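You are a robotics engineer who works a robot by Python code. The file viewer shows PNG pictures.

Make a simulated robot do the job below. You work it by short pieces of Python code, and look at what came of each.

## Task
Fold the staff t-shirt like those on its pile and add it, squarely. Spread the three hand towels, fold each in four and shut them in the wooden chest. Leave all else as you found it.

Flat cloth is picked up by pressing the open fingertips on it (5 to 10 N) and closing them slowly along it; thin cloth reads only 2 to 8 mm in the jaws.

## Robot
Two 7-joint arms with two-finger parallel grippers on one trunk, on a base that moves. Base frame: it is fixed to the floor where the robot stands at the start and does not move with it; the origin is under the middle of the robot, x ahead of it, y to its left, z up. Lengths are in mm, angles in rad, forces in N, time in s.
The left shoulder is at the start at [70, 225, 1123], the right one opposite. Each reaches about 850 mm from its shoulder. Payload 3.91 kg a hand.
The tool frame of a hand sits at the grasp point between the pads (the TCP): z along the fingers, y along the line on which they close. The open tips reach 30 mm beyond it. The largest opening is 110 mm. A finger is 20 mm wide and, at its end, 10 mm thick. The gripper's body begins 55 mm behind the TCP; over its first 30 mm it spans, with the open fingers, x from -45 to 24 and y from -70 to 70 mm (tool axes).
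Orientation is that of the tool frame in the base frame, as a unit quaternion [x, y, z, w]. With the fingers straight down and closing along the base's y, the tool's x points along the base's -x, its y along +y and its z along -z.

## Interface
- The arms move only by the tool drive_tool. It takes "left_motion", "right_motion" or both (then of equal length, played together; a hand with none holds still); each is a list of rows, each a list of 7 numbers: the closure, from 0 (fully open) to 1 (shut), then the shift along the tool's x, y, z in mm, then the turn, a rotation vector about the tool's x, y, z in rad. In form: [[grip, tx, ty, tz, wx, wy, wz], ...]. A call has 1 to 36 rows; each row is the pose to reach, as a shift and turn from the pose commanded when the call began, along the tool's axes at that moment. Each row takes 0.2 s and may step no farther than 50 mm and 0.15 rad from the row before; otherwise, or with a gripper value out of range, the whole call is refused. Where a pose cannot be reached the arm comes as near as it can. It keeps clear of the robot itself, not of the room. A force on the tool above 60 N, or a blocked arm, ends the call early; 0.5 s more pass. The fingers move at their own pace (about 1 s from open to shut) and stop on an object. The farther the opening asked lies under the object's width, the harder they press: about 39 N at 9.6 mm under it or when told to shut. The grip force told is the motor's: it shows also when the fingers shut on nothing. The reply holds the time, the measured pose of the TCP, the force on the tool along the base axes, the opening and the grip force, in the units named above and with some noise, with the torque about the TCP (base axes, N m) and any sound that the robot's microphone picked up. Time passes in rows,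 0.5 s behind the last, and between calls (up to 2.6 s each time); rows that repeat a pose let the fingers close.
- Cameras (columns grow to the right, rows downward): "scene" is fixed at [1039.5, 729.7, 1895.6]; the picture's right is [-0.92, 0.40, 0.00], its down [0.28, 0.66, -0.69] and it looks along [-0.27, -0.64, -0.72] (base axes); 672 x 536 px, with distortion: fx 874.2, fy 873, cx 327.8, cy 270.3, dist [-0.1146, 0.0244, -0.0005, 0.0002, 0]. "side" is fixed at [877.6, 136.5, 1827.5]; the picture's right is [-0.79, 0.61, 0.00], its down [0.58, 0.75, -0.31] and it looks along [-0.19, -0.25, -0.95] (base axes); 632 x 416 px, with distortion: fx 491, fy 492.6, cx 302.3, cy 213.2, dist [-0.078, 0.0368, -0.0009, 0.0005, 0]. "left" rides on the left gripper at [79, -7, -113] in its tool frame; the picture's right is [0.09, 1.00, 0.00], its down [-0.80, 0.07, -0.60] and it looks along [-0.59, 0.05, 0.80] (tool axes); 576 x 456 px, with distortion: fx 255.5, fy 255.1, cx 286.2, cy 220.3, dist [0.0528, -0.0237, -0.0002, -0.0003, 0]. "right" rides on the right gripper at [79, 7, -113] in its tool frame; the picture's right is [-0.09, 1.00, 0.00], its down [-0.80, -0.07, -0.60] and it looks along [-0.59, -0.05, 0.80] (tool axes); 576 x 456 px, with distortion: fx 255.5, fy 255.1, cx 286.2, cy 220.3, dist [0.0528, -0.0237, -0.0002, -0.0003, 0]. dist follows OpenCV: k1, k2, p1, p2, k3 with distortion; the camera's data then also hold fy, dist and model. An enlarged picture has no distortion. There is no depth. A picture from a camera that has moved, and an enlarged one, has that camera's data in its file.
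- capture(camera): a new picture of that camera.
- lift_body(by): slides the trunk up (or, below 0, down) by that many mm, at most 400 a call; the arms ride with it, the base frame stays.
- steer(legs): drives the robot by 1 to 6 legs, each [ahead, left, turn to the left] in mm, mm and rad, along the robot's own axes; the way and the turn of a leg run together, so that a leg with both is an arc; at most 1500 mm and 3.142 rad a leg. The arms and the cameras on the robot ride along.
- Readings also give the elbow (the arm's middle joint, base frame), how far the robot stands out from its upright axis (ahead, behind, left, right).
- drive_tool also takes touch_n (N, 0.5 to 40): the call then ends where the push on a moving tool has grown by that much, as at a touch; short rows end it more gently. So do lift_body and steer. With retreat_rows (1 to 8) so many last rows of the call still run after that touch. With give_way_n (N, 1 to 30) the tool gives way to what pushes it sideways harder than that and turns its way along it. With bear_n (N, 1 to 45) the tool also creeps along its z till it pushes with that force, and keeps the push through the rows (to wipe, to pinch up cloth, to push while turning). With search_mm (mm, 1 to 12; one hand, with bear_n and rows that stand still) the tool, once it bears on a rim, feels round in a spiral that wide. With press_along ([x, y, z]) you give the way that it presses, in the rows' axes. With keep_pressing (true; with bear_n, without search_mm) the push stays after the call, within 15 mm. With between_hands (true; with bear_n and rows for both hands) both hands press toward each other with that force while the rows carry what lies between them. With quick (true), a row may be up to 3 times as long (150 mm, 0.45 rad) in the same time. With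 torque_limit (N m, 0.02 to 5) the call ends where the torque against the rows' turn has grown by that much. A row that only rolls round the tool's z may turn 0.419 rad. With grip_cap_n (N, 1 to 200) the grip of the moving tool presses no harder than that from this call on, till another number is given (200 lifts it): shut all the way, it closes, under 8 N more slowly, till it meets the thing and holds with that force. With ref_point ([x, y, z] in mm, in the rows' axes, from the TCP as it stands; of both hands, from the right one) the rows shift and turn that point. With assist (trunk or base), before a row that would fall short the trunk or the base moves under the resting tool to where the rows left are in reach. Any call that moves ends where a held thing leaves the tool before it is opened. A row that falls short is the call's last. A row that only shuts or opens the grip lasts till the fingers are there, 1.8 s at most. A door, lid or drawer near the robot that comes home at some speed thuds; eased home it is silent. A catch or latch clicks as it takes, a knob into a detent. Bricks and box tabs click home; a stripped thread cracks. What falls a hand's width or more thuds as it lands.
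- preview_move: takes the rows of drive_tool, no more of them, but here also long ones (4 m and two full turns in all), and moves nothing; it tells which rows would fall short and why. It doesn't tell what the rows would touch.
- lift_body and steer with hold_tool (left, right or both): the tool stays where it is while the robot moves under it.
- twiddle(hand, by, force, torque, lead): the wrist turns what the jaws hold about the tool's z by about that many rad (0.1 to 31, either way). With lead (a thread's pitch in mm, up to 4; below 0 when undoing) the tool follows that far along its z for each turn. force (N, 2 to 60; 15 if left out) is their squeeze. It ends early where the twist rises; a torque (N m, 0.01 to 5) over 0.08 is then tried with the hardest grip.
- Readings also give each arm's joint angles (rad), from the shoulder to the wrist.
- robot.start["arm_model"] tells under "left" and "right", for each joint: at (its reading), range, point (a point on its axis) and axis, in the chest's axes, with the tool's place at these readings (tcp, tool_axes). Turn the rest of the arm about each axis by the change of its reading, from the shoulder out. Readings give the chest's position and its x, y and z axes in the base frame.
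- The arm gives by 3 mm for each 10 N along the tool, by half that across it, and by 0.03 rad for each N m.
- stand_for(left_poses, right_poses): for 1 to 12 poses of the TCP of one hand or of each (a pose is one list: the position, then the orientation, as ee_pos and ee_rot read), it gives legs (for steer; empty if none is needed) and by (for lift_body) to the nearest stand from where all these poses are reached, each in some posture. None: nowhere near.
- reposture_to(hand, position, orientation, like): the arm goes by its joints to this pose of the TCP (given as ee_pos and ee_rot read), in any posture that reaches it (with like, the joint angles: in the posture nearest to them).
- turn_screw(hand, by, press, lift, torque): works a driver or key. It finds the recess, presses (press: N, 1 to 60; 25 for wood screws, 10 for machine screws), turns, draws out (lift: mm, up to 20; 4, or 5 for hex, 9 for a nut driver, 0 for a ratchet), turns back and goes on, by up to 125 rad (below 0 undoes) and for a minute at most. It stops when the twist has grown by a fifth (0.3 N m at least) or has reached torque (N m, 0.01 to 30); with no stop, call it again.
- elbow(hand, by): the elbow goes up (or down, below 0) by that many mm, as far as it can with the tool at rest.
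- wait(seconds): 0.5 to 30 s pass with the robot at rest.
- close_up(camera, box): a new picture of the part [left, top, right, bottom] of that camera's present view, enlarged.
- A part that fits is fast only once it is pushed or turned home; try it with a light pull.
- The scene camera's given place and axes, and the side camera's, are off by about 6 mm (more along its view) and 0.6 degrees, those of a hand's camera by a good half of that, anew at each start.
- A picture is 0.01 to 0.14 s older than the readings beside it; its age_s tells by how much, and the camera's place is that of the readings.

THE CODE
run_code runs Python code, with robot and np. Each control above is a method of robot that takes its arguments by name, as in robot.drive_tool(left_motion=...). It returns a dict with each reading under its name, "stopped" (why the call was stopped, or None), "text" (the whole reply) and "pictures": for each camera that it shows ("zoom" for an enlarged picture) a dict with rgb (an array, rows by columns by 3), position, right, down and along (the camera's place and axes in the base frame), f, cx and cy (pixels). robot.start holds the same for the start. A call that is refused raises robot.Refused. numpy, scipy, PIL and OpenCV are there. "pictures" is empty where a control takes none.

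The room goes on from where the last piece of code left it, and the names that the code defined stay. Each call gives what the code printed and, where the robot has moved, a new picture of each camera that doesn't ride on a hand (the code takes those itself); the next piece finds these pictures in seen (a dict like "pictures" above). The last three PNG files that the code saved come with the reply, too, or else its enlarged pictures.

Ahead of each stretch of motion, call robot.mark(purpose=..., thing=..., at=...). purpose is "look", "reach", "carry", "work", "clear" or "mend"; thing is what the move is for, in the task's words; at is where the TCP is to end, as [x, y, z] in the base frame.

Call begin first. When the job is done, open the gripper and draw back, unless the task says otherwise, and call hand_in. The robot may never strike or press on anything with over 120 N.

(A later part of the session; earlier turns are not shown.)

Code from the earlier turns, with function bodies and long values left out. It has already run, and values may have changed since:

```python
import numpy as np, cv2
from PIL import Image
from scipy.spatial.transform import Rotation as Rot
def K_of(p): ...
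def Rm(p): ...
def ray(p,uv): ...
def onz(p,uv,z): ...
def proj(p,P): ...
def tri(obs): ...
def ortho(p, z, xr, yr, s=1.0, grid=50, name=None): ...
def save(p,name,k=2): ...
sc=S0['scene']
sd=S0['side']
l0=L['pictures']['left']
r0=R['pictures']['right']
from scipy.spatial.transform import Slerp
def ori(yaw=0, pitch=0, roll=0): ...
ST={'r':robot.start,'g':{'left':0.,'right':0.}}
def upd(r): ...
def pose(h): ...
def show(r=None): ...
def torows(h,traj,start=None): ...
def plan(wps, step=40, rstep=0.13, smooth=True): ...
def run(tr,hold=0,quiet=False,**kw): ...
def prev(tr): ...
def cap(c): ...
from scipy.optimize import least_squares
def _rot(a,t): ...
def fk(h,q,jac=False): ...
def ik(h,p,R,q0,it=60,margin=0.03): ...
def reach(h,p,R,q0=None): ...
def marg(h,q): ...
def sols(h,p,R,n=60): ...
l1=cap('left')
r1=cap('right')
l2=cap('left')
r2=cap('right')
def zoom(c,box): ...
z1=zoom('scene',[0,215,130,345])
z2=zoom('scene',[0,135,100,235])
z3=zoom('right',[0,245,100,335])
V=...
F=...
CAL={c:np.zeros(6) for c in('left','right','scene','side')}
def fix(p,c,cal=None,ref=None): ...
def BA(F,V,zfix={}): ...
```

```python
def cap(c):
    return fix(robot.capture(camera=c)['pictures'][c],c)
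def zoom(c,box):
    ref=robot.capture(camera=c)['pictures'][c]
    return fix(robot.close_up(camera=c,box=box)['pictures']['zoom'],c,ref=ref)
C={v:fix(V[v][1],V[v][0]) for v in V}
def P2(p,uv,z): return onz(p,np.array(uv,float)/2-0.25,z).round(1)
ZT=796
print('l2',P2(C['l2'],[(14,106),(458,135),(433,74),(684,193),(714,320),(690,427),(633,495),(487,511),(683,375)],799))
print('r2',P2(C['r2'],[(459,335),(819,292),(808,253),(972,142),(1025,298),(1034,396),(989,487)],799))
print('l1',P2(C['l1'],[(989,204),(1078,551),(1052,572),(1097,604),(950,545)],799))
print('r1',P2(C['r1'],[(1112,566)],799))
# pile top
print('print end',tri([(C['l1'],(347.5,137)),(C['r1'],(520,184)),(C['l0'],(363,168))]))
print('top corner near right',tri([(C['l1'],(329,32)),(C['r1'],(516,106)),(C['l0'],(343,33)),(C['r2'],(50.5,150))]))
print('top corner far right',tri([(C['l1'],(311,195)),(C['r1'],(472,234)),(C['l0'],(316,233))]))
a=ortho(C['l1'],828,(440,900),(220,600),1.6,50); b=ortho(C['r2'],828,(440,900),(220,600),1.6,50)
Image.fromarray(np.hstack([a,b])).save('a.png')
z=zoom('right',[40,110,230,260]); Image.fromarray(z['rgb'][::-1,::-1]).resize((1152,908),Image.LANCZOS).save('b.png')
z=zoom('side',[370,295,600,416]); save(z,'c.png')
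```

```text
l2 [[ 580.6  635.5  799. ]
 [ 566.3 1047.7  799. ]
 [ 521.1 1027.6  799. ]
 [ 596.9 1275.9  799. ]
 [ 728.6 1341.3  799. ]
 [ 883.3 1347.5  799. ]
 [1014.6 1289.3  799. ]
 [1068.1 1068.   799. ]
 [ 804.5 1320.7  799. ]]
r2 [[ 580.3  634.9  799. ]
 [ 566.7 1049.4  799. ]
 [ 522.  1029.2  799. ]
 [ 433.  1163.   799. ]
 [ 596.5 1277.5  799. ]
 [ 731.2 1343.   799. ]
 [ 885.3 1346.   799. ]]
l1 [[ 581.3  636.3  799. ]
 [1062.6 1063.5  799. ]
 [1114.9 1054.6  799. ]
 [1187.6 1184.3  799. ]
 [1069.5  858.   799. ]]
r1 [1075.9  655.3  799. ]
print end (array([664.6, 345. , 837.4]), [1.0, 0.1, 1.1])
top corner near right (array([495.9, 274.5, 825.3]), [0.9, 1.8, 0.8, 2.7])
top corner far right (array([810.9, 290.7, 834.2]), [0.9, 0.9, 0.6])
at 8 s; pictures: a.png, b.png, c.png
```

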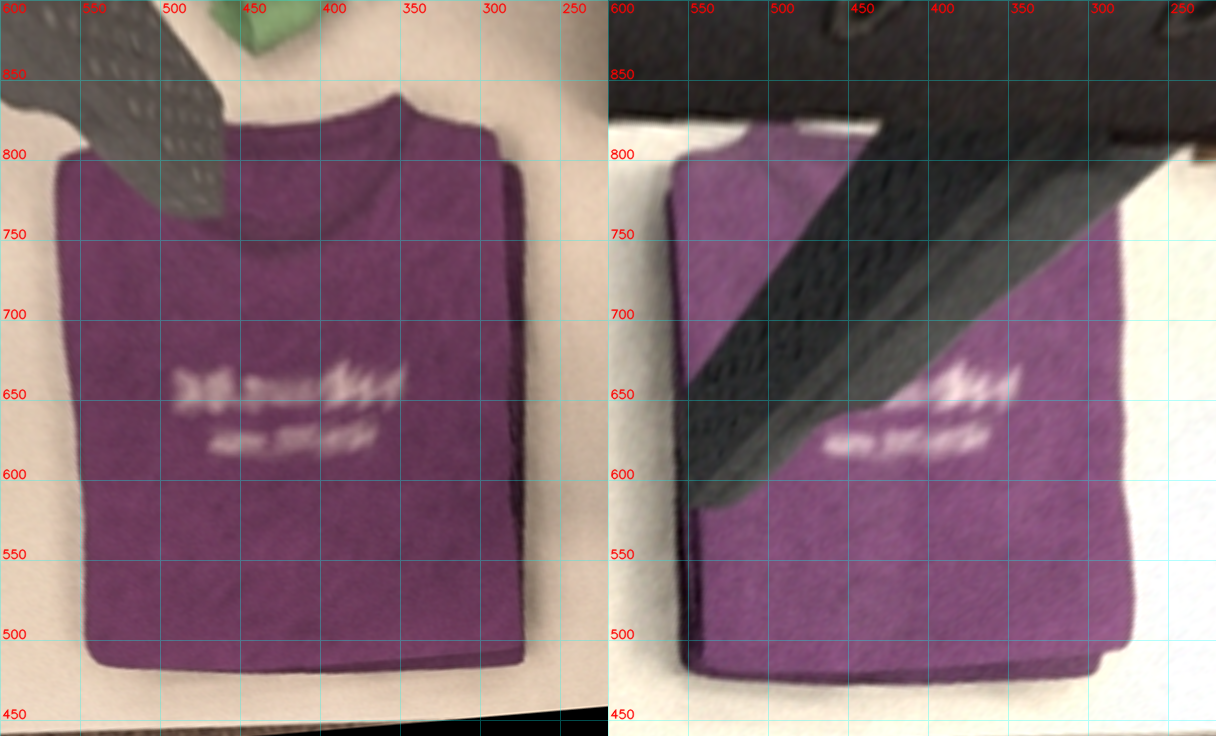

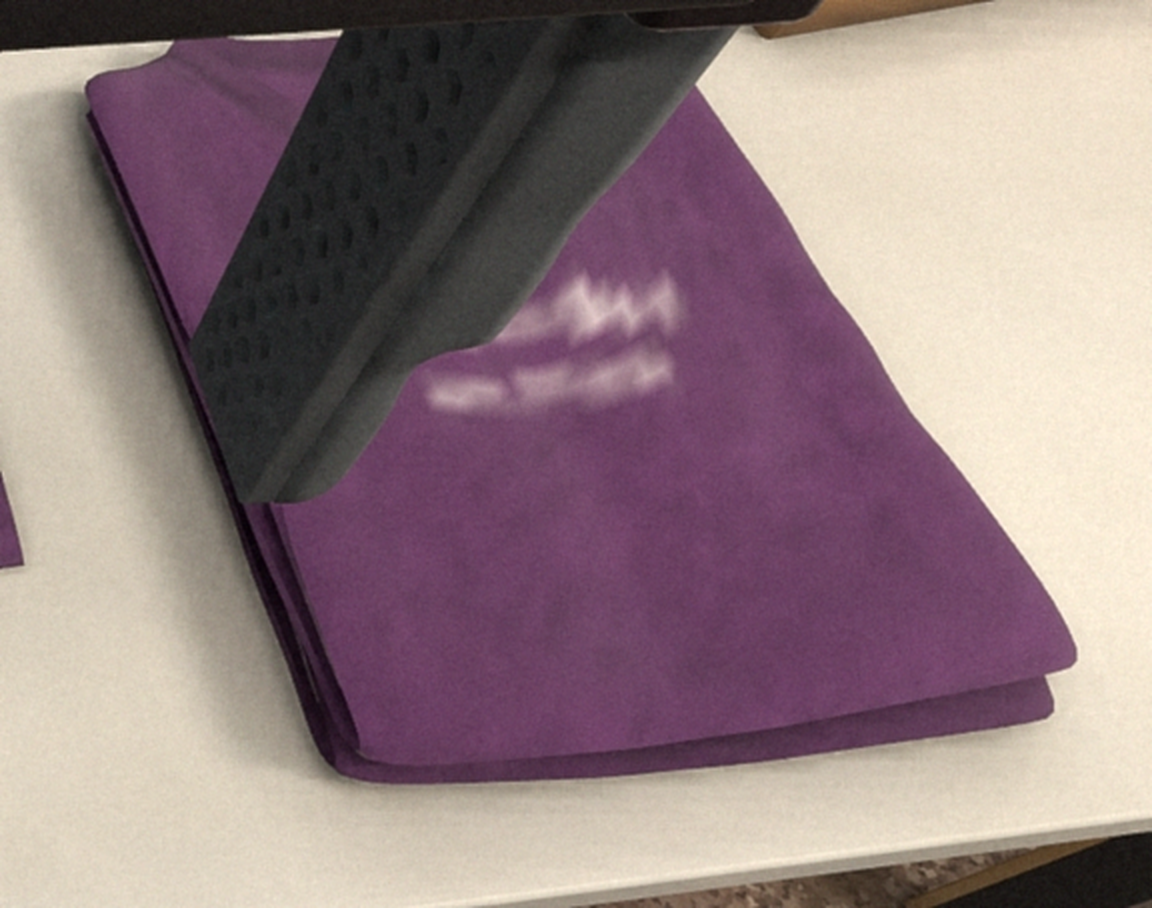

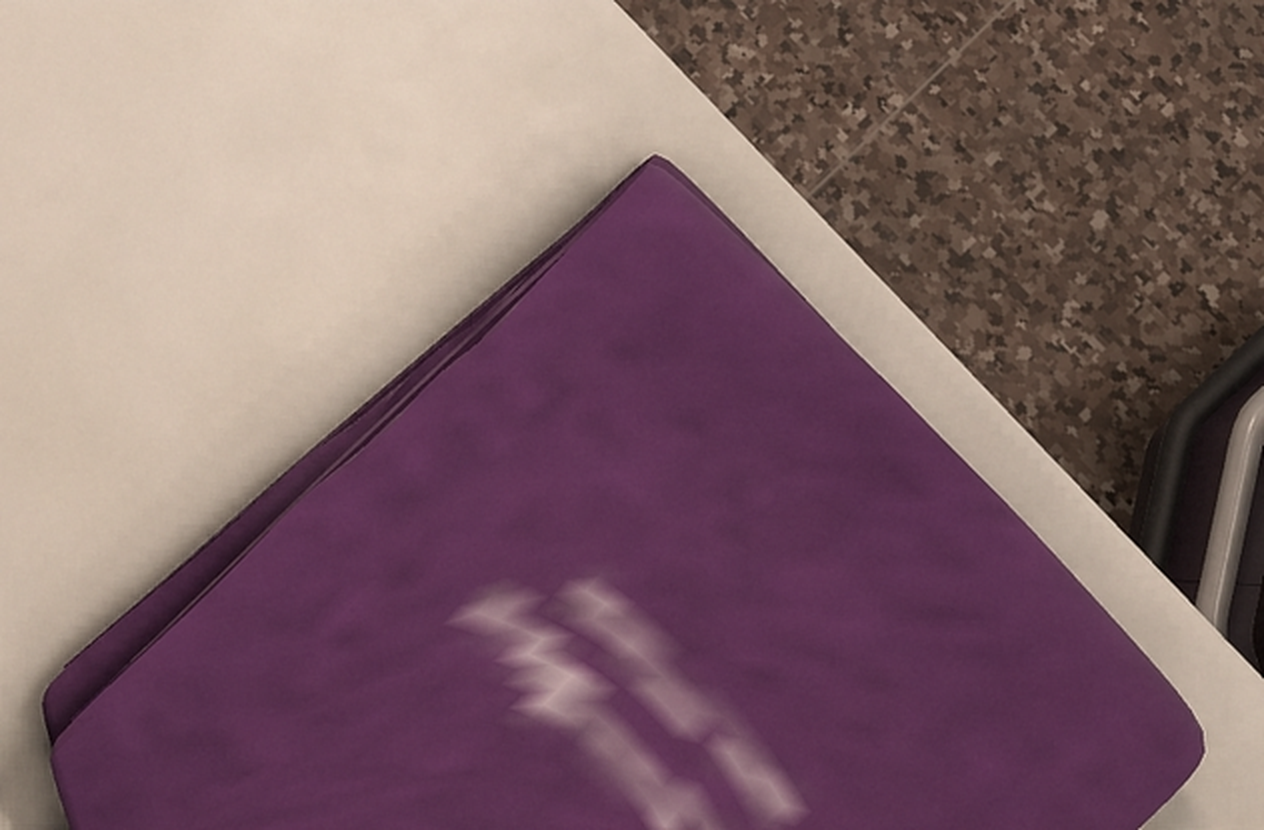

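```python
qn={'left':np.array([1.8,0.7,-2.1,1.6,-1.15,0.2,2.5]),'right':np.array([1.8,0.7,-2.1,1.6,-1.15,0.2,2.5])}
for dz in(-445,-370,-300):
  print('dz',dz)
  for pit in (-45,-30,-15,0,15,30,45):
    for h,y in(('left',240),('right',-240)):
        print('%5d'%pit,h[0],' '.join(('%4d'%x if reach(h,[x,y,dz],ori(0,pit),qn[h])[1]<2 else '   .') for x in range(100,850,40)))
```

```text
dz -445
  -45 l  100  140  180  220  260  300  340  380    .    .    .    .    .    .    .    .    .    .    .
  -45 r  100  140  180  220  260  300  340  380    .    .    .    .    .    .    .    .    .    .    .
  -30 l  100  140  180  220  260  300  340  380  420  460    .    .    .    .    .    .    .    .    .
  -30 r  100  140  180  220  260  300  340  380  420  460    .    .    .    .    .    .    .    .    .
  -15 l  100  140  180  220  260  300  340  380  420  460  500  540    .    .    .    .    .    .    .
  -15 r  100  140  180  220  260  300  340  380  420  460  500  540    .    .    .    .    .    .    .
    0 l  100  140  180  220  260  300  340  380  420  460  500  540  580  620    .    .    .    .    .
    0 r  100  140  180  220  260  300  340  380  420  460  500  540  580  620    .    .    .    .    .
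   15 l  100  140  180  220  260  300  340  380  420  460  500  540  580  620  660  700    .    .    .
   15 r  100  140  180  220  260  300  340  380  420  460  500  540  580  620  660  700    .    .    .
   30 l  100  140  180  220  260  300  340  380  420  460  500  540  580  620  660  700  740    .    .
   30 r  100  140  180  220  260  300  340  380  420  460  500  540  580  620  660  700  740    .    .
   45 l  100  140  180  220  260  300  340  380  420  460  500  540  580  620  660  700  740  780    .
   45 r  100  140  180  220  260  300  340  380  420  460  500  540  580  620  660  700  740  780    .
dz -370
  -45 l  100  140  180  220  260  300  340  380    .    .    .    .    .    .    .    .    .    .    .
  -45 r  100  140  180  220  260  300  340  380    .    .    .    .    .    .    .    .    .    .    .
  -30 l  100  140  180  220  260  300  340  380  420  460  500    .    .    .    .    .    .    .    .
  -30 r  100  140  180  220  260  300  340  380  420  460  500    .    .    .    .    .    .    .    .
  -15 l    .    .  180  220  260  300  340  380  420  460  500  540  580    .    .    .    .    .    .
  -15 r    .    .  180  220  260  300  340  380  420  460  500  540  580    .    .    .    .    .    .
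    0 l    .    .    .    .  260  300  340  380  420  460  500  540  580  620  660    .    .    .    .
    0 r    .    .    .    .  260  300  340  380  420  460  500  540  580  620  660    .    .    .    .
   15 l    .    .    .    .    .  300  340  380  420  460  500  540  580  620  660  700    .    .    .
   15 r    .    .    .    .    .  300  340  380  420  460  500  540  580  620  660  700    .    .    .
   30 l    .    .    .    .    .    .  340  380  420  460  500  540  580  620  660  700  740  780    .
   30 r    .    .    .    .    .    .  340  380  420  460  500  540  580  620  660  700  740  780    .
   45 l  100  140    .    .  260  300  340  380  420  460  500  540  580  620  660  700  740  780    .
   45 r  100  140    .    .  260  300  340  380  420  460  500  540  580  620  660  700  740  780    .
dz -300
  -45 l    .  140  180  220  260  300  340  380    .    .    .    .    .    .    .    .    .    .    .
  -45 r    .  140  180  220  260  300  340  380    .    .    .    .    .    .    .    .    .    .    .
  -30 l    .    .  180  220  260  300  340  380  420  460  500    .    .    .    .    .    .    .    .
  -30 r    .    .  180  220  260  300  340  380  420  460  500    .    .    .    .    .    .    .    .
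  -15 l    .    .    .    .  260  300  340  380  420  460  500  540  580    .    .    .    .    .    .
  -15 r    .    .    .    .  260  300  340  380  420  460  500  540  580    .    .    .    .    .    .
    0 l    .    .    .    .    .  300  340  380  420  460  500  540  580  620  660    .    .    .    .
    0 r    .    .    .    .    .  300  340  380  420  460  500  540  580  620  660    .    .    .    .
   15 l    .    .    .    .    .    .  340  380  420  460  500  540  580  620  660  700  740    .    .
   15 r    .    .    .    .    .    .  340  380  420  460  500  540  580  620  660  700  740    .    .
   30 l    .    .    .    .    .    .    .  380  420  460  500  540  580  620  660  700  740  780    .
   30 r    .    .    .    .    .    .    .  380  420  460  500  540  580  620  660  700  740  780    .
   45 l    .    .    .    .    .    .    .    .  420  460  500  540  580  620  660  700  740  780  820
   45 r    .    .    .    .    .    .    .    .  420  460  500  540  580  620  660  700  740  780  820
at 8 s; pictures: none, as the robot has not moved
```

```python
O=np.array([828.3,645.4]); U=np.array([-0.032,0.9995]); Vv=np.array([0.9995,0.032])
def SP(u,v,z=0): return np.r_[O+u*U+v*Vv,z]
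def tcp(tip,R): return np.array(tip,float)-R.apply([0,0,30])
robot.mark(purpose='reach',thing='staff t-shirt',at=[860,1140,1267])
show(upd(robot.steer(legs=[[280,-25,0]])))
l3=cap('left'); r3=cap('right')
a=ortho(l3,799,(700,1300),(500,1700),1.0,100,'a.png')
a=ortho(r3,799,(550,1300),(150,1350),1.0,100,'b.png')
YW=1.8
Ra=ori(YW,5)
def arc(u,vf,v0,v1,R0,R1,n=12,hk=0.75,z0=800,z1=808,g=1,u1=None):
    out=[]; sl=Slerp([0,1],Rot.concatenate([R0,R1]))
    for s in np.linspace(0,1,n+1)[1:]:
        th=np.pi*s; r=abs(v0-vf)*(1-s)+abs(v1-vf)*s
        R=sl(s); uu=u if u1 is None else u+(u1-u)*s
        out.append((tcp(SP(uu,vf+np.sign(v0-vf)*r*np.cos(th),z0+(z1-z0)*s+hk*r*np.sin(th)),R),R,g))
    return out
wl=[(tcp(SP(513,-345,900),Ra),Ra,0.5),(tcp(SP(513,-345,803),Ra),Ra,0.5)]+arc(513,-137,-345,69,Ra,ori(YW,0))
wr=[(tcp(SP(33,-233,900),Ra),Ra,0.5),(tcp(SP(33,-233,803),Ra),Ra,0.5)]+arc(33,-137,-233,-43,Ra,ori(YW,-15))
prev(plan({'left':wl,'right':wr}));
```

```text
t 11.0 stopped None base [280.6, 927.7, -0.003] chestz 1272.4
  left [857.8, 1141.5, 1266.9] z [-0.  0. -1.] y [0. 1. 0.] F [0.8, 0.4, 0.1] open 110.2 gf 0.0 q [ 2.45  0.17 -2.55  1.09 -1.46  1.09  2.09] el [554.0, 1192.0, 1491.0]
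  right [692.9, 759.4, 1251.5] z [-0.  0. -1.] y [0. 1. 0.] F [1.8, -0.7, -1.3] open 110.2 gf 0.0 q [ 2.79  0.54 -2.27  1.94 -1.3   0.93  2.73] el [455.0, 561.0, 1517.0]
30 rows: left hand would fall short: row 9, 10, 11, 12, 13, 14, 15, 16, 17, 18, 19, 20 (row 9: joint 4, 5 at its end (1 is at the shoulder); short by 9.0 mm and 0.0 rad; another posture of the arm reaches the last pose; with assist the robot looks for a place from which the rows are in reach)
at 11 s; pictures: scene, side, a.png, b.png
```

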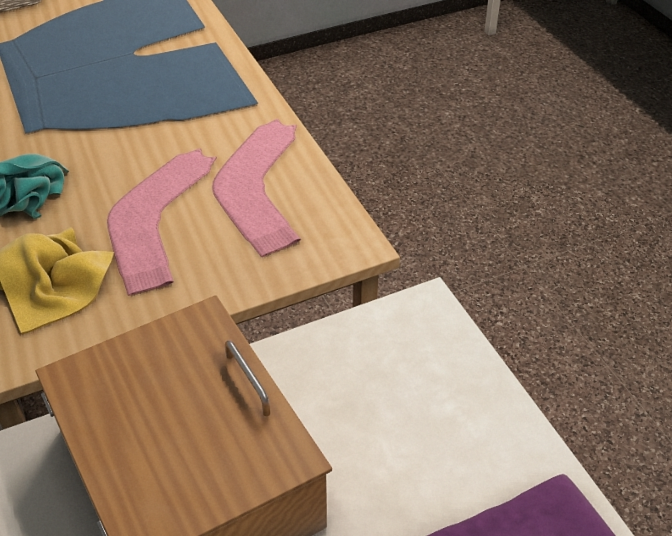

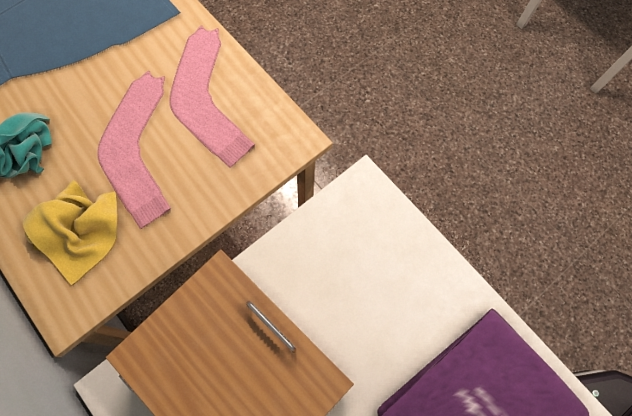

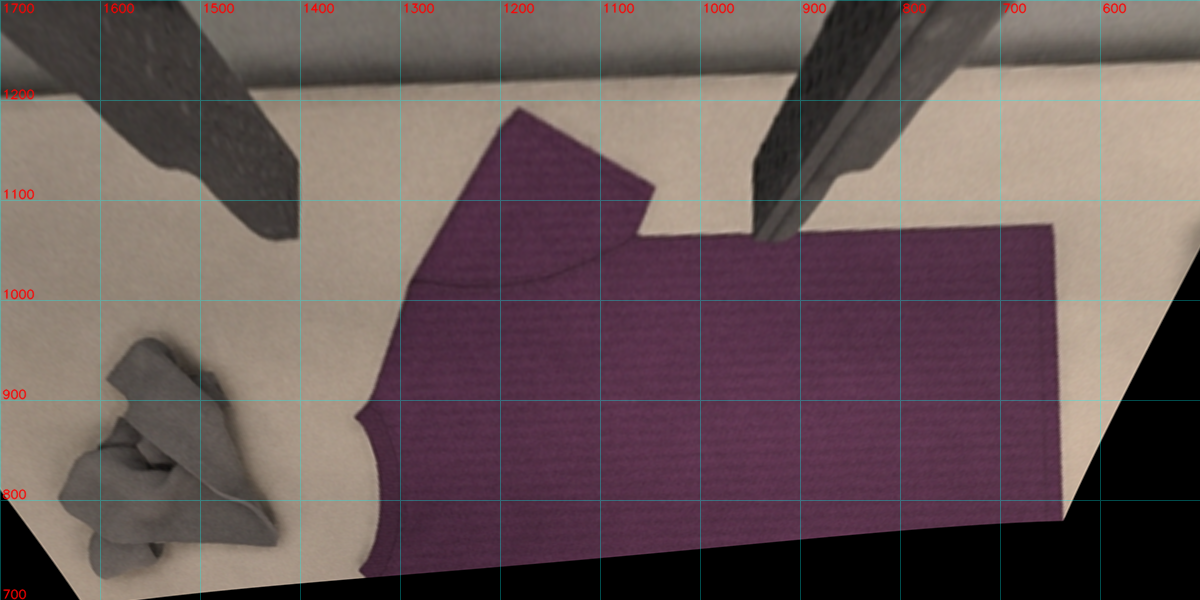

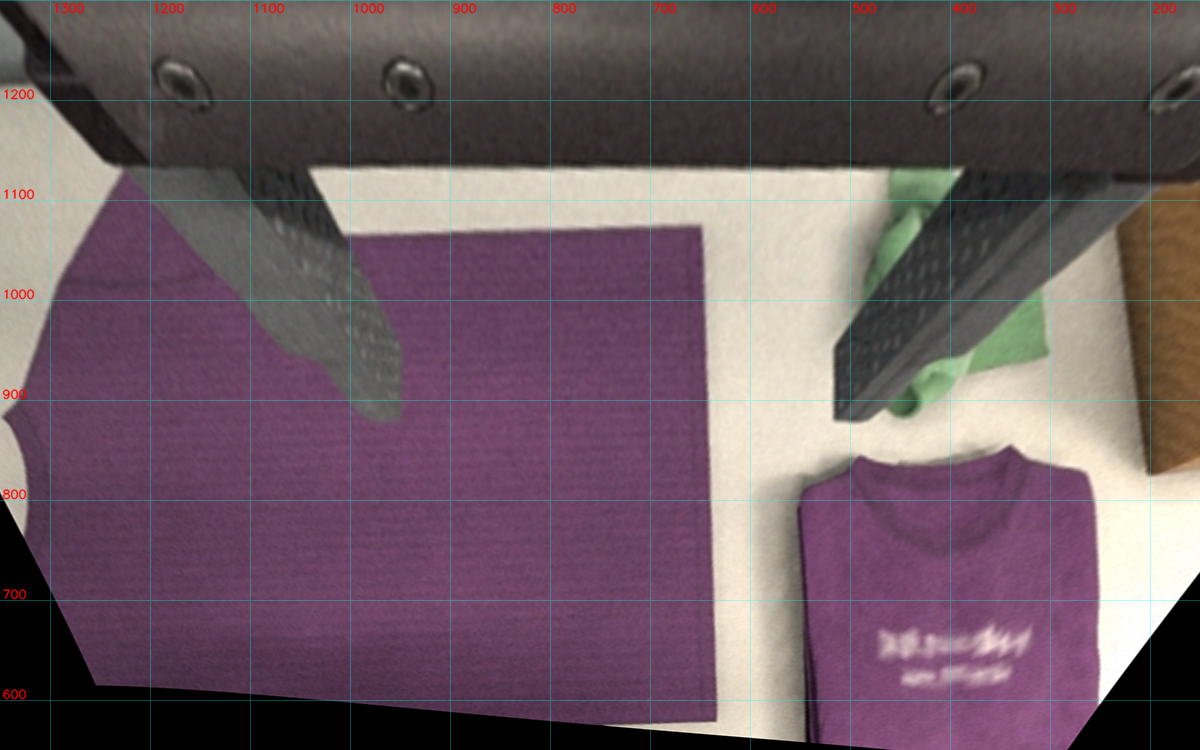

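```python
O=np.array([827.6,642.5]); U=np.array([-0.029,0.9996]); Vv=np.array([0.9996,0.029])
def toS(p): d=np.array(p)[...,:2]-O; return np.c_[d@U,d@Vv].round(0)
print(toS([(580.5,635),(1075,649),(433,1163),(1192,1181),(521.5,1028),(1113,1046),(730,1342),(885,1346),(596.5,1277),(1018,1289)]))
def shift(w,d): return [(p+np.array(d),R,g) for p,R,g in w]
for dz,p0,p1 in[(50,5,5),(80,5,5),(50,-5,5),(0,-10,0),(110,5,10)]:
    Ra=ori(YW,p0)
    wl=[(tcp(SP(513,-345,870),Ra),Ra,0.5),(tcp(SP(513,-345,803),Ra),Ra,0.5)]+arc(513,-137,-345,69,Ra,ori(YW,p1))
    wr=[(tcp(SP(33,-233,870),Ra),Ra,0.5),(tcp(SP(33,-233,803),Ra),Ra,0.5)]+arc(33,-137,-233,-43,Ra,ori(YW,-10))
    print(dz,p0,p1); prev(plan({'left':shift(wl,[0,0,-dz]),'right':shift(wr,[0,0,-dz])}))
uv=proj(l3,[[840,1530,810]])[0]; print(uv)
z=zoom('left',[int(uv[0]-70),max(0,int(uv[1]-55)),int(uv[0]+70),int(uv[1]+55)]); save(z,'a.png')
uv=proj(r3,[[590,650,799]])[0]
z=zoom('right',[int(uv[0]-48),0,int(uv[0]+48),76]); save(z,'b.png')
```

```text
[[  -0. -247.]
 [  -1.  247.]
 [ 532. -379.]
 [ 528.  380.]
 [ 394. -295.]
 [ 395.  297.]
 [ 702.  -77.]
 [ 702.   78.]
 [ 641. -213.]
 [ 641.  209.]]
50 5 5
31 rows: every row is in reach
80 5 5
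31 rows: every row is in reach
50 -5 5
31 rows: every row is in reach
0 -10 0
30 rows: every row is in reach
110 5 10
32 rows: every row is in reach
[487.79973626  88.59890726]
at 11 s; pictures: scene, side, a.png, b.png
```

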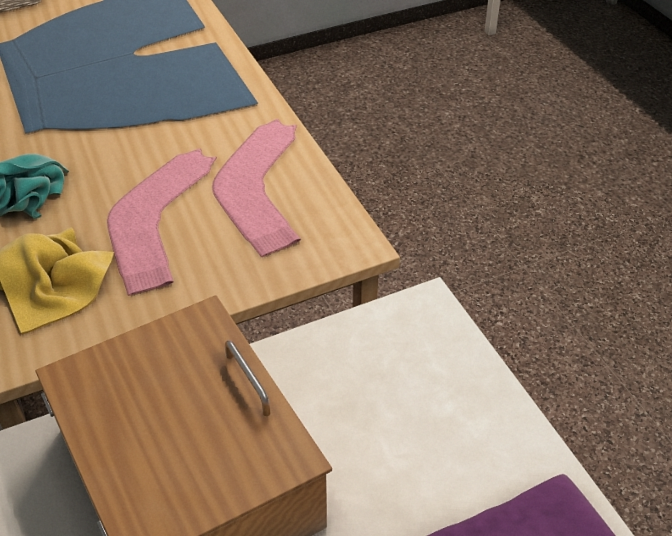

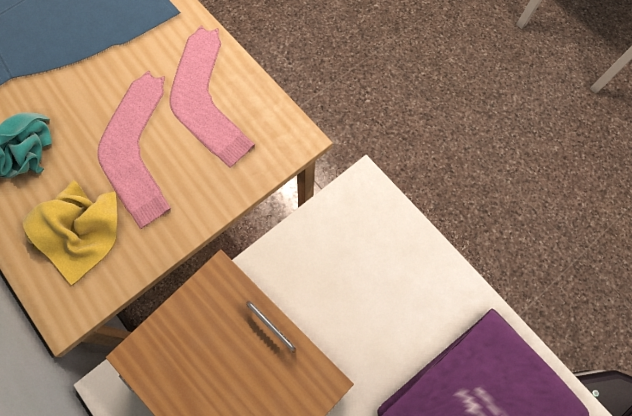

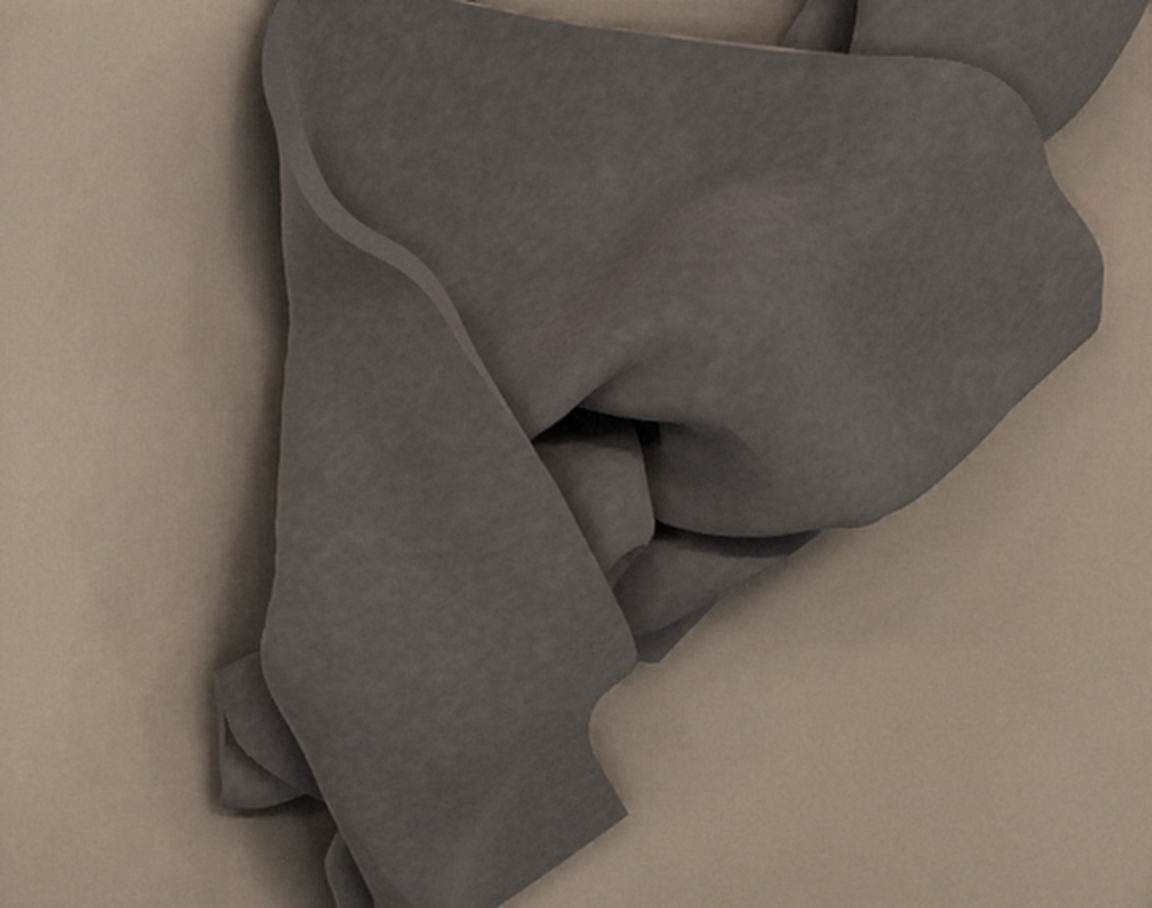

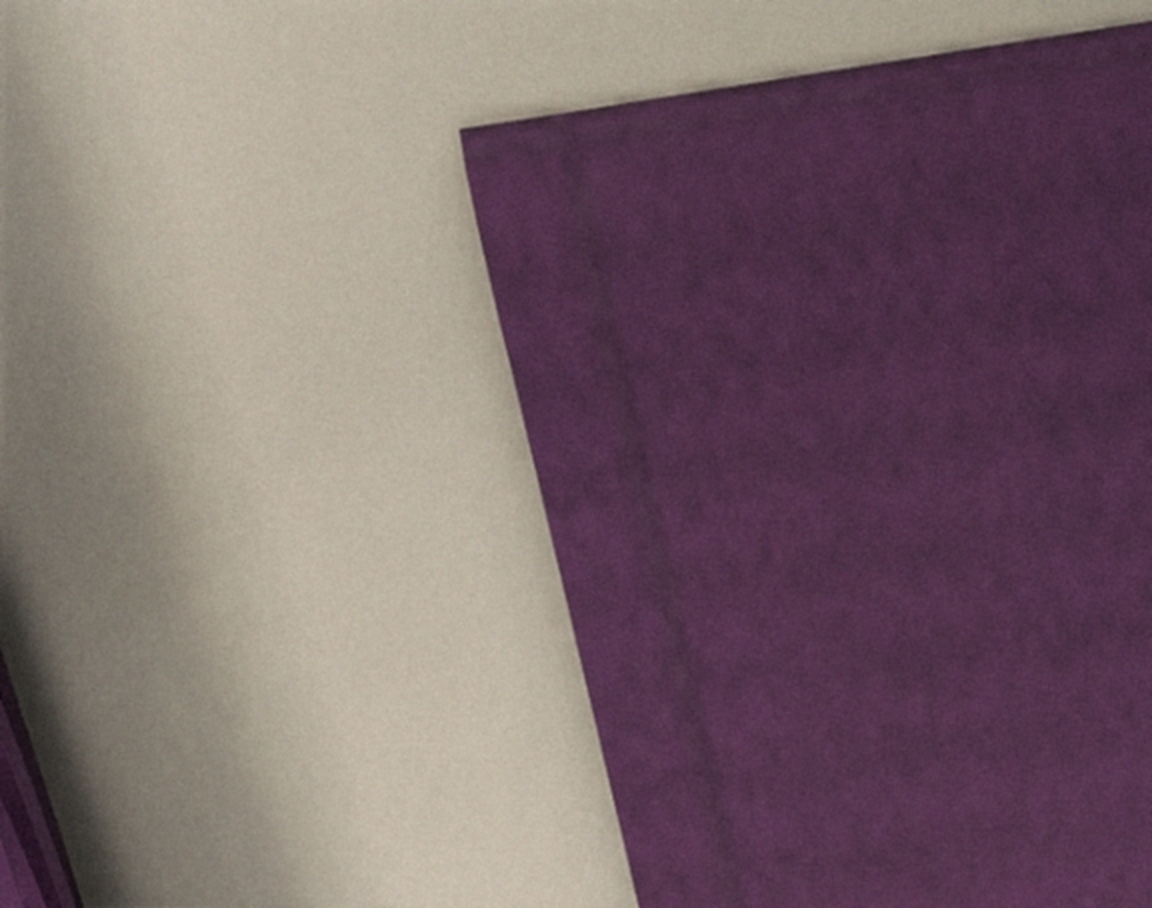

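```python
def G(mm): return 1-mm/110.
YW=1.7
RaL=ori(YW,-8); RaR=ori(YW,0)
wl=[(tcp(SP(515,-300,900),RaL),RaL,G(45)),(tcp(SP(515,-346,840),RaL),RaL,G(45)),(tcp(SP(515,-346,808),RaL),RaL,G(45))]
wr=[(tcp(SP(33,-225,900),RaR),RaR,G(45)),(tcp(SP(33,-231,840),RaR),RaR,G(45)),(tcp(SP(33,-231,808),RaR),RaR,G(45))]
tr=plan({'left':wl,'right':wr},step=[45,35,16])
r=prev(tr)
if 'every row' in r['text']:
    robot.mark(purpose='reach',thing='staff t-shirt',at=wl[-1][0].tolist())
    run(tr)
    a=cap('left');b=cap('right'); Image.fromarray(np.hstack([a['rgb'],b['rgb']])).save('a.png')
```

```text
15 rows: every row is in reach
t 14.9 stopped None base [280.5, 927.7, -0.003] chestz 1272.5
  left [470.7, 1146.7, 836.6] z [-0.13 -0.   -0.99] y [-0.03  1.   -0.  ] F [-0.3, 1.2, 2.0] open 44.9 gf 0.0 q [ 1.29  1.1  -2.15  2.35 -1.06 -0.53  2.73] el [493.0, 1412.0, 1220.0]
  right [594.7, 668.6, 838.4] z [-0. -0. -1.] y [-0.03  1.    0.  ] F [2.9, -0.3, -1.4] open 45.2 gf 0.1 q [ 1.45  1.13 -2.12  2.13 -1.02 -0.37  2.45] el [493.0, 438.0, 1246.0]
  > left joints allow a turn about the tool's z of: [5.76, -0.175]
  > right joints allow a turn about the tool's z of: [0.524, -5.585]
at 15 s; pictures: scene, side, a.png
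```

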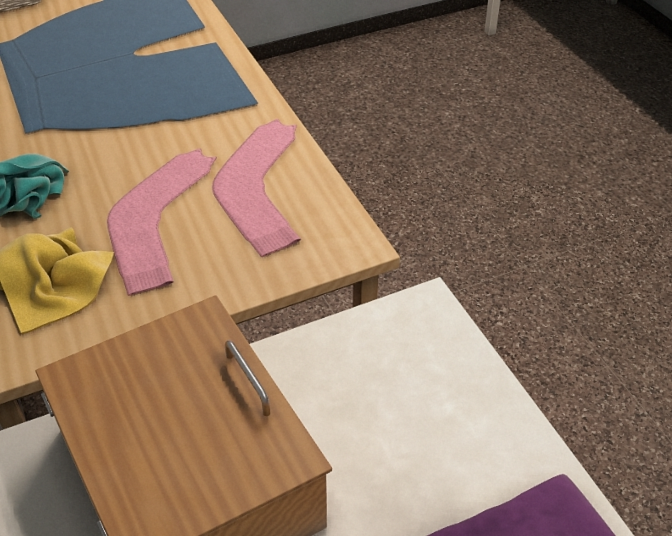

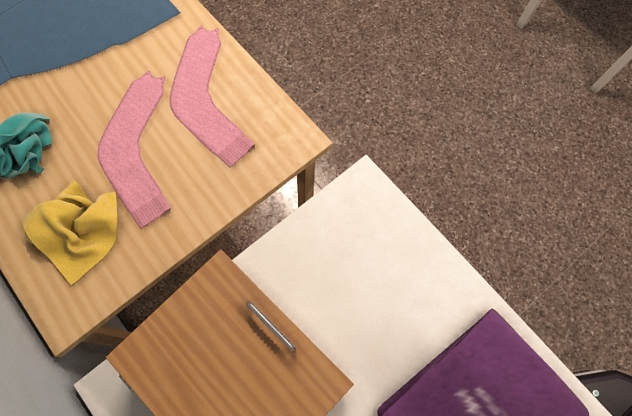

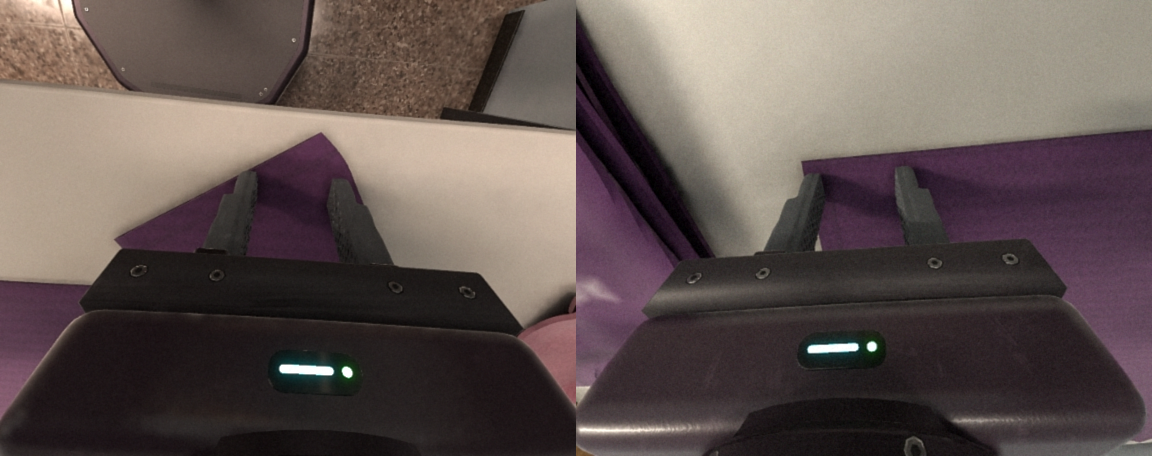

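```python
def pinch(hs,n0=7,n=8,n1=3,bear=7,**kw):
    # hs: {hand: shift along tool y while closing}
    a={}
    for h,dy in hs.items():
        g0=ST['g'][h]
        rows=[[g0,0,0,0,0,0,0]]*n0+[[g0+(1-g0)*(i+1)/n,0,dy*(i+1)/n,0,0,0,0] for i in range(n)]+[[1,0,dy,0,0,0,0]]*n1
        a[h+'_motion']=rows; ST['g'][h]=1.
    r=upd(robot.drive_tool(**a,bear_n=bear,**kw)); show(r); return r
def both(name='a.png',k=1):
    a=cap('left');b=cap('right'); im=Image.fromarray(np.hstack([a['rgb'],b['rgb']])); im.resize((int(im.width*k),int(im.height*k)),Image.LANCZOS).save(name); return a,b
def tips(name='b.png'):
    a=zoom('left',[190,100,400,266]);b=zoom('right',[175,100,385,266]); Image.fromarray(np.hstack([a['rgb'],b['rgb']])).save(name); return a,b
robot.mark(purpose='work',thing='staff t-shirt',at=tcp(SP(515,-346,797),RaL).tolist())
pinch({'left':0,'right':20})
both(); tips();
```

```text
t 18.7 stopped None base [280.6, 927.7, -0.003] chestz 1272.6
  left [470.5, 1147.0, 833.1] z [-0.14 -0.   -0.99] y [-0.03  1.    0.  ] F [0.4, 0.3, 8.4] open 5.4 gf 4.0 q [ 1.28  1.09 -2.14  2.34 -1.06 -0.52  2.72] el [494.0, 1411.0, 1218.0]
  right [594.2, 689.2, 832.4] z [ 0.01 -0.   -1.  ] y [-0.03  1.   -0.  ] F [1.5, -1.6, 5.8] open 3.1 gf 36.1 q [ 1.42  1.05 -2.1   2.12 -1.02 -0.4   2.52] el [511.0, 450.0, 1238.0]
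  > left joints allow a turn about the tool's z of: [5.76, -0.349]
  > right joints allow a turn about the tool's z of: [0.524, -5.585]
at 19 s; pictures: scene, side, a.png, b.png
```

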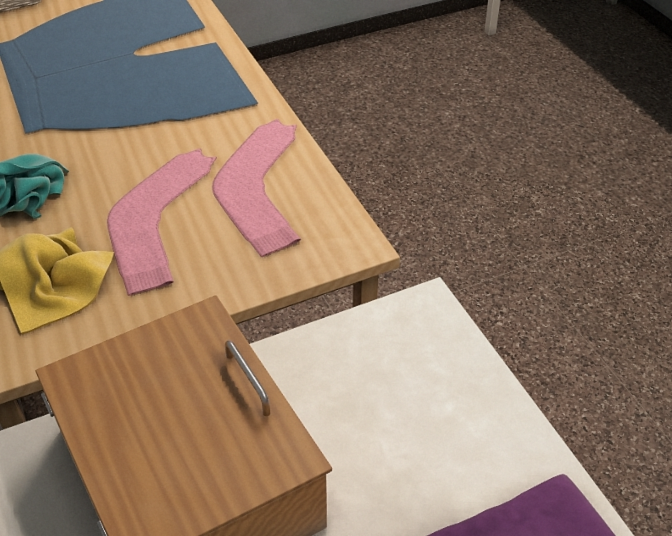

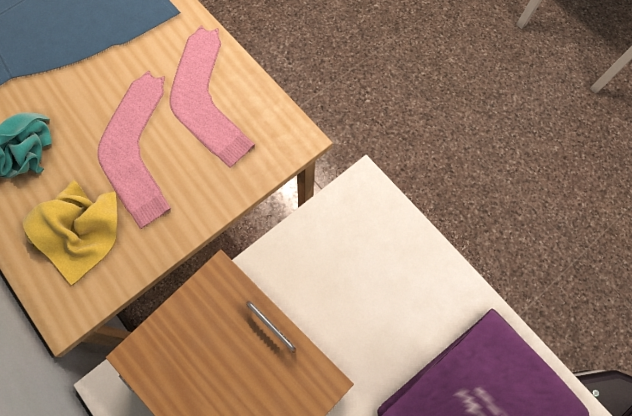

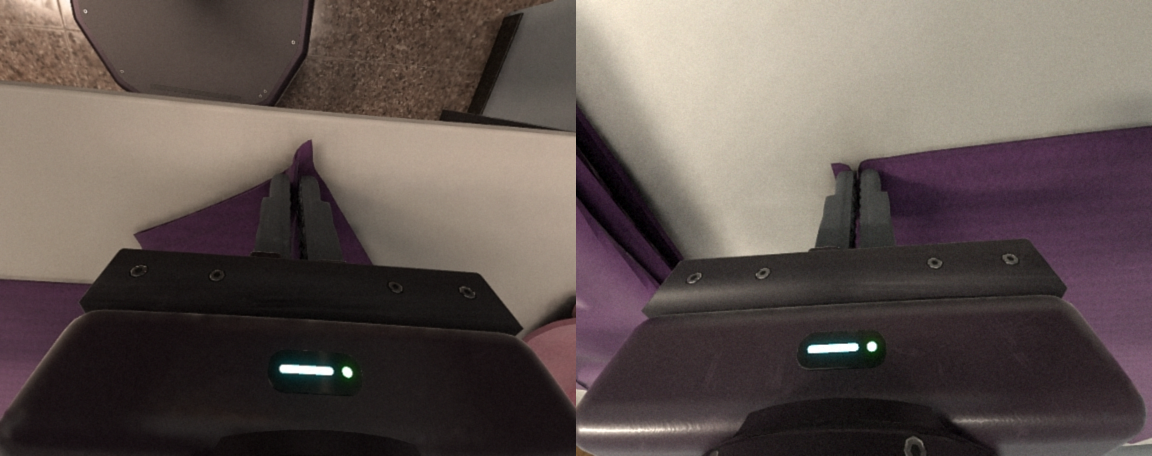

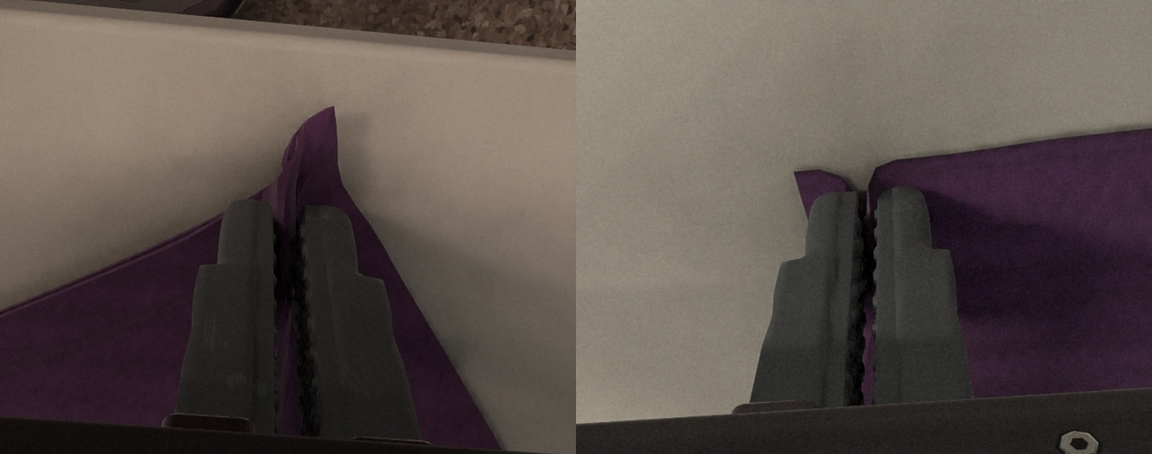

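```python
wl=arc(515,-137,-346,60,RaL,ori(YW,0),z0=803,z1=816,hk=0.75)
wr=arc(54,-137,-231,-54,RaR,ori(YW,-20),z0=803,z1=814,hk=0.8)
tr=plan({'left':wl,'right':wr},step=30)
r=prev(tr)
if 'every row' in r['text']:
    robot.mark(purpose='work',thing='staff t-shirt',at=wl[-1][0].tolist())
    run(tr)
    a,b=both(); tips()
    ortho(b,803,(600,1000),(550,1100),1.5,50,'c.png')
```

```text
19 rows: every row is in reach
t 23.7 stopped None base [280.6, 927.7, -0.003] chestz 1272.3
  left [871.3, 1160.8, 845.0] z [ 0. -0. -1.] y [-0.03  1.   -0.  ] F [0.6, -0.6, 1.2] open 3.7 gf 39.0 q [ 1.54  0.42 -2.17  1.04 -1.    0.26  2.31] el [631.0, 1260.0, 1251.0]
  right [782.4, 695.6, 839.2] z [-0.34 -0.01 -0.94] y [-0.03  1.    0.  ] F [0.6, 0.4, 2.1] open 3.1 gf 35.9 q [ 1.46  0.39 -2.1   1.01 -1.31  0.41  2.15] el [632.0, 603.1, 1232.0]
  > left joints allow a turn about the tool's z of: [5.585, -0.873]
  > right joints allow a turn about the tool's z of: [0.873, -5.411]
at 24 s; pictures: scene, side, a.png, b.png, c.png
```

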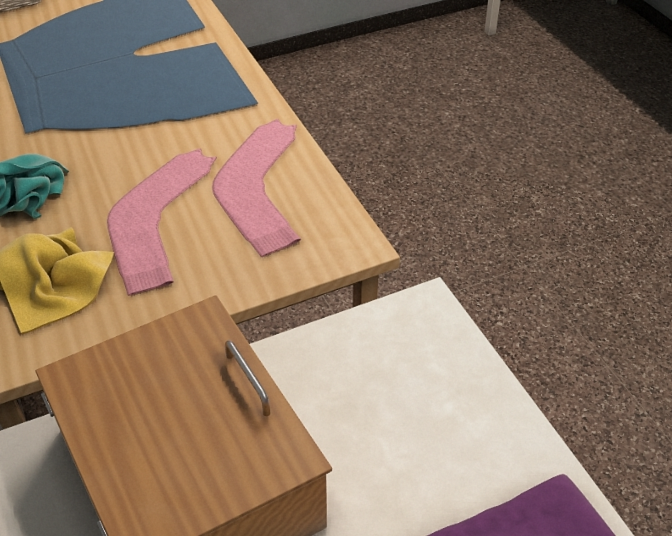

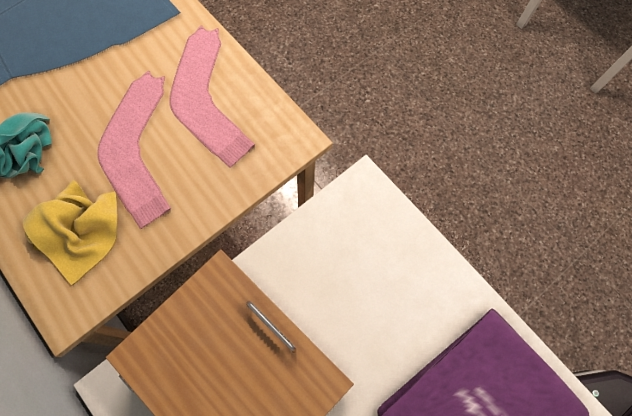

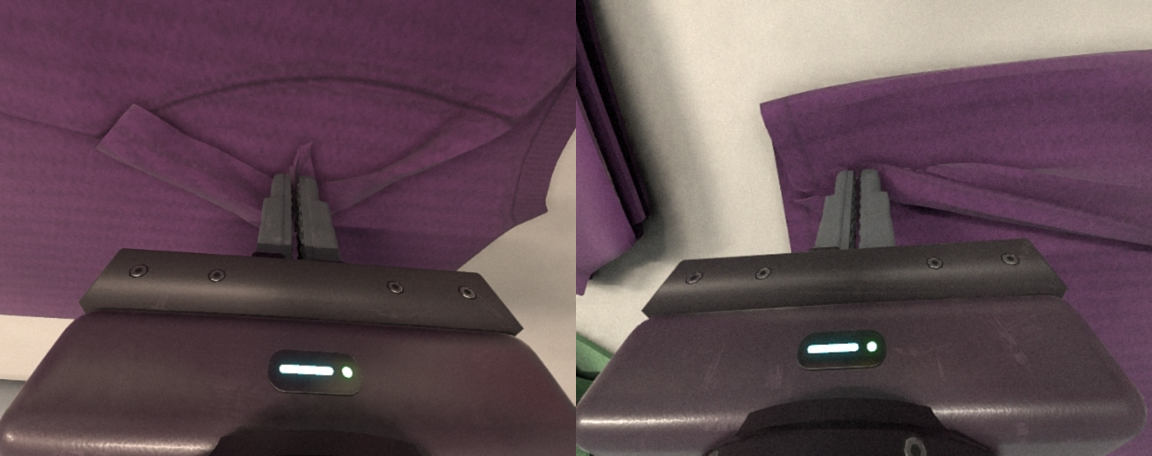

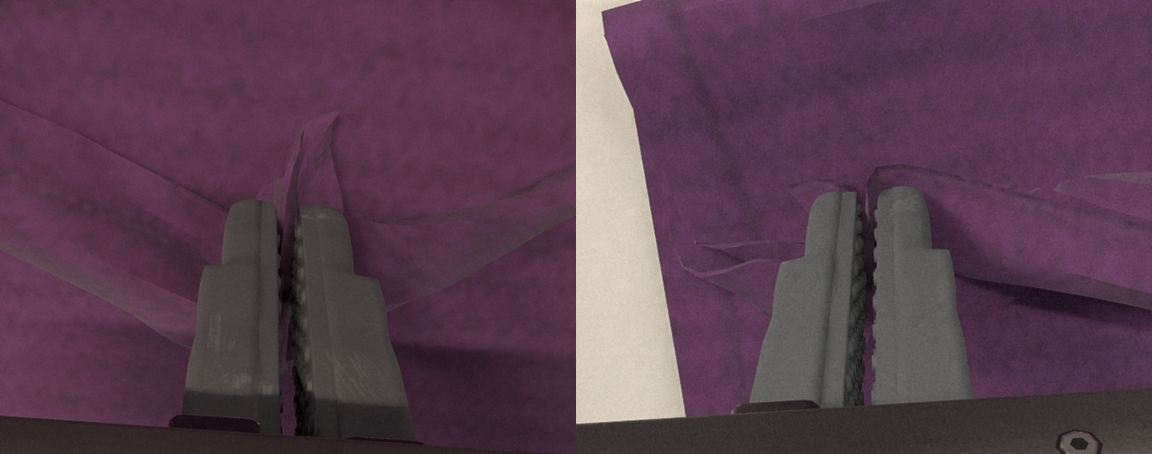

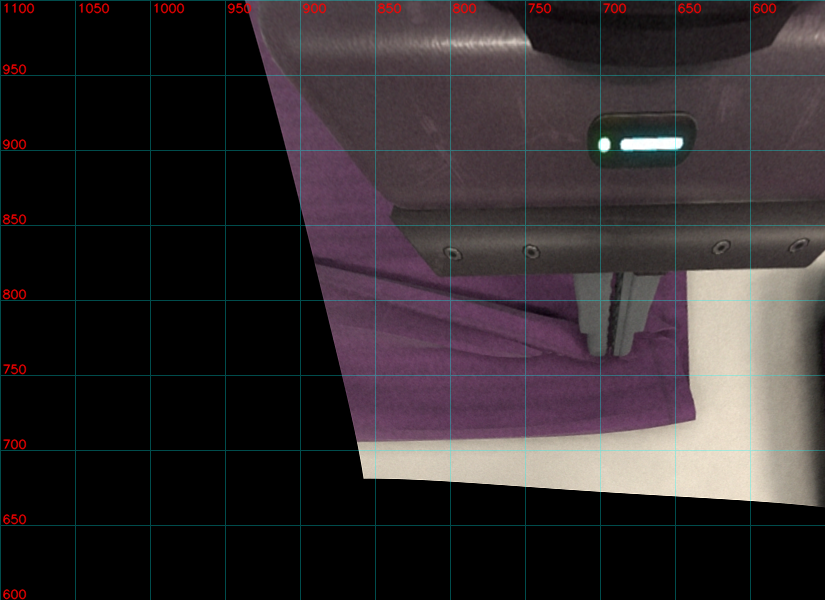

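```python
print('seam apex, seam top, armpit',toS(onz(a,[(330,77),(510,122),(155,110),(0,112),(97,138)],806)))
print('collar far pt, far side',toS(onz(a,[(547,212),(460,270),(0,313),(80,318)],802)))
print('hem fold',toS(onz(b,[(186,103),(300,80),(450,61),(575,50)],803)))
print('hem edge',toS(onz(b,[(198,140),(214,250)],802)))
save(a,'a.png');save(b,'b.png')
```

```text
seam apex, seam top, armpit [[529.  -2.]
 [632.  11.]
 [438.  23.]
 [353.  32.]
 [401.  42.]]
collar far pt, far side [[697.  68.]
 [667. 131.]
 [243. 236.]
 [319. 237.]]
hem fold [[  -1. -107.]
 [  69. -114.]
 [ 155. -115.]
 [ 223. -115.]]
hem edge [[  2. -86.]
 [ -0.  -9.]]
at 24 s; pictures: a.png, b.png
```

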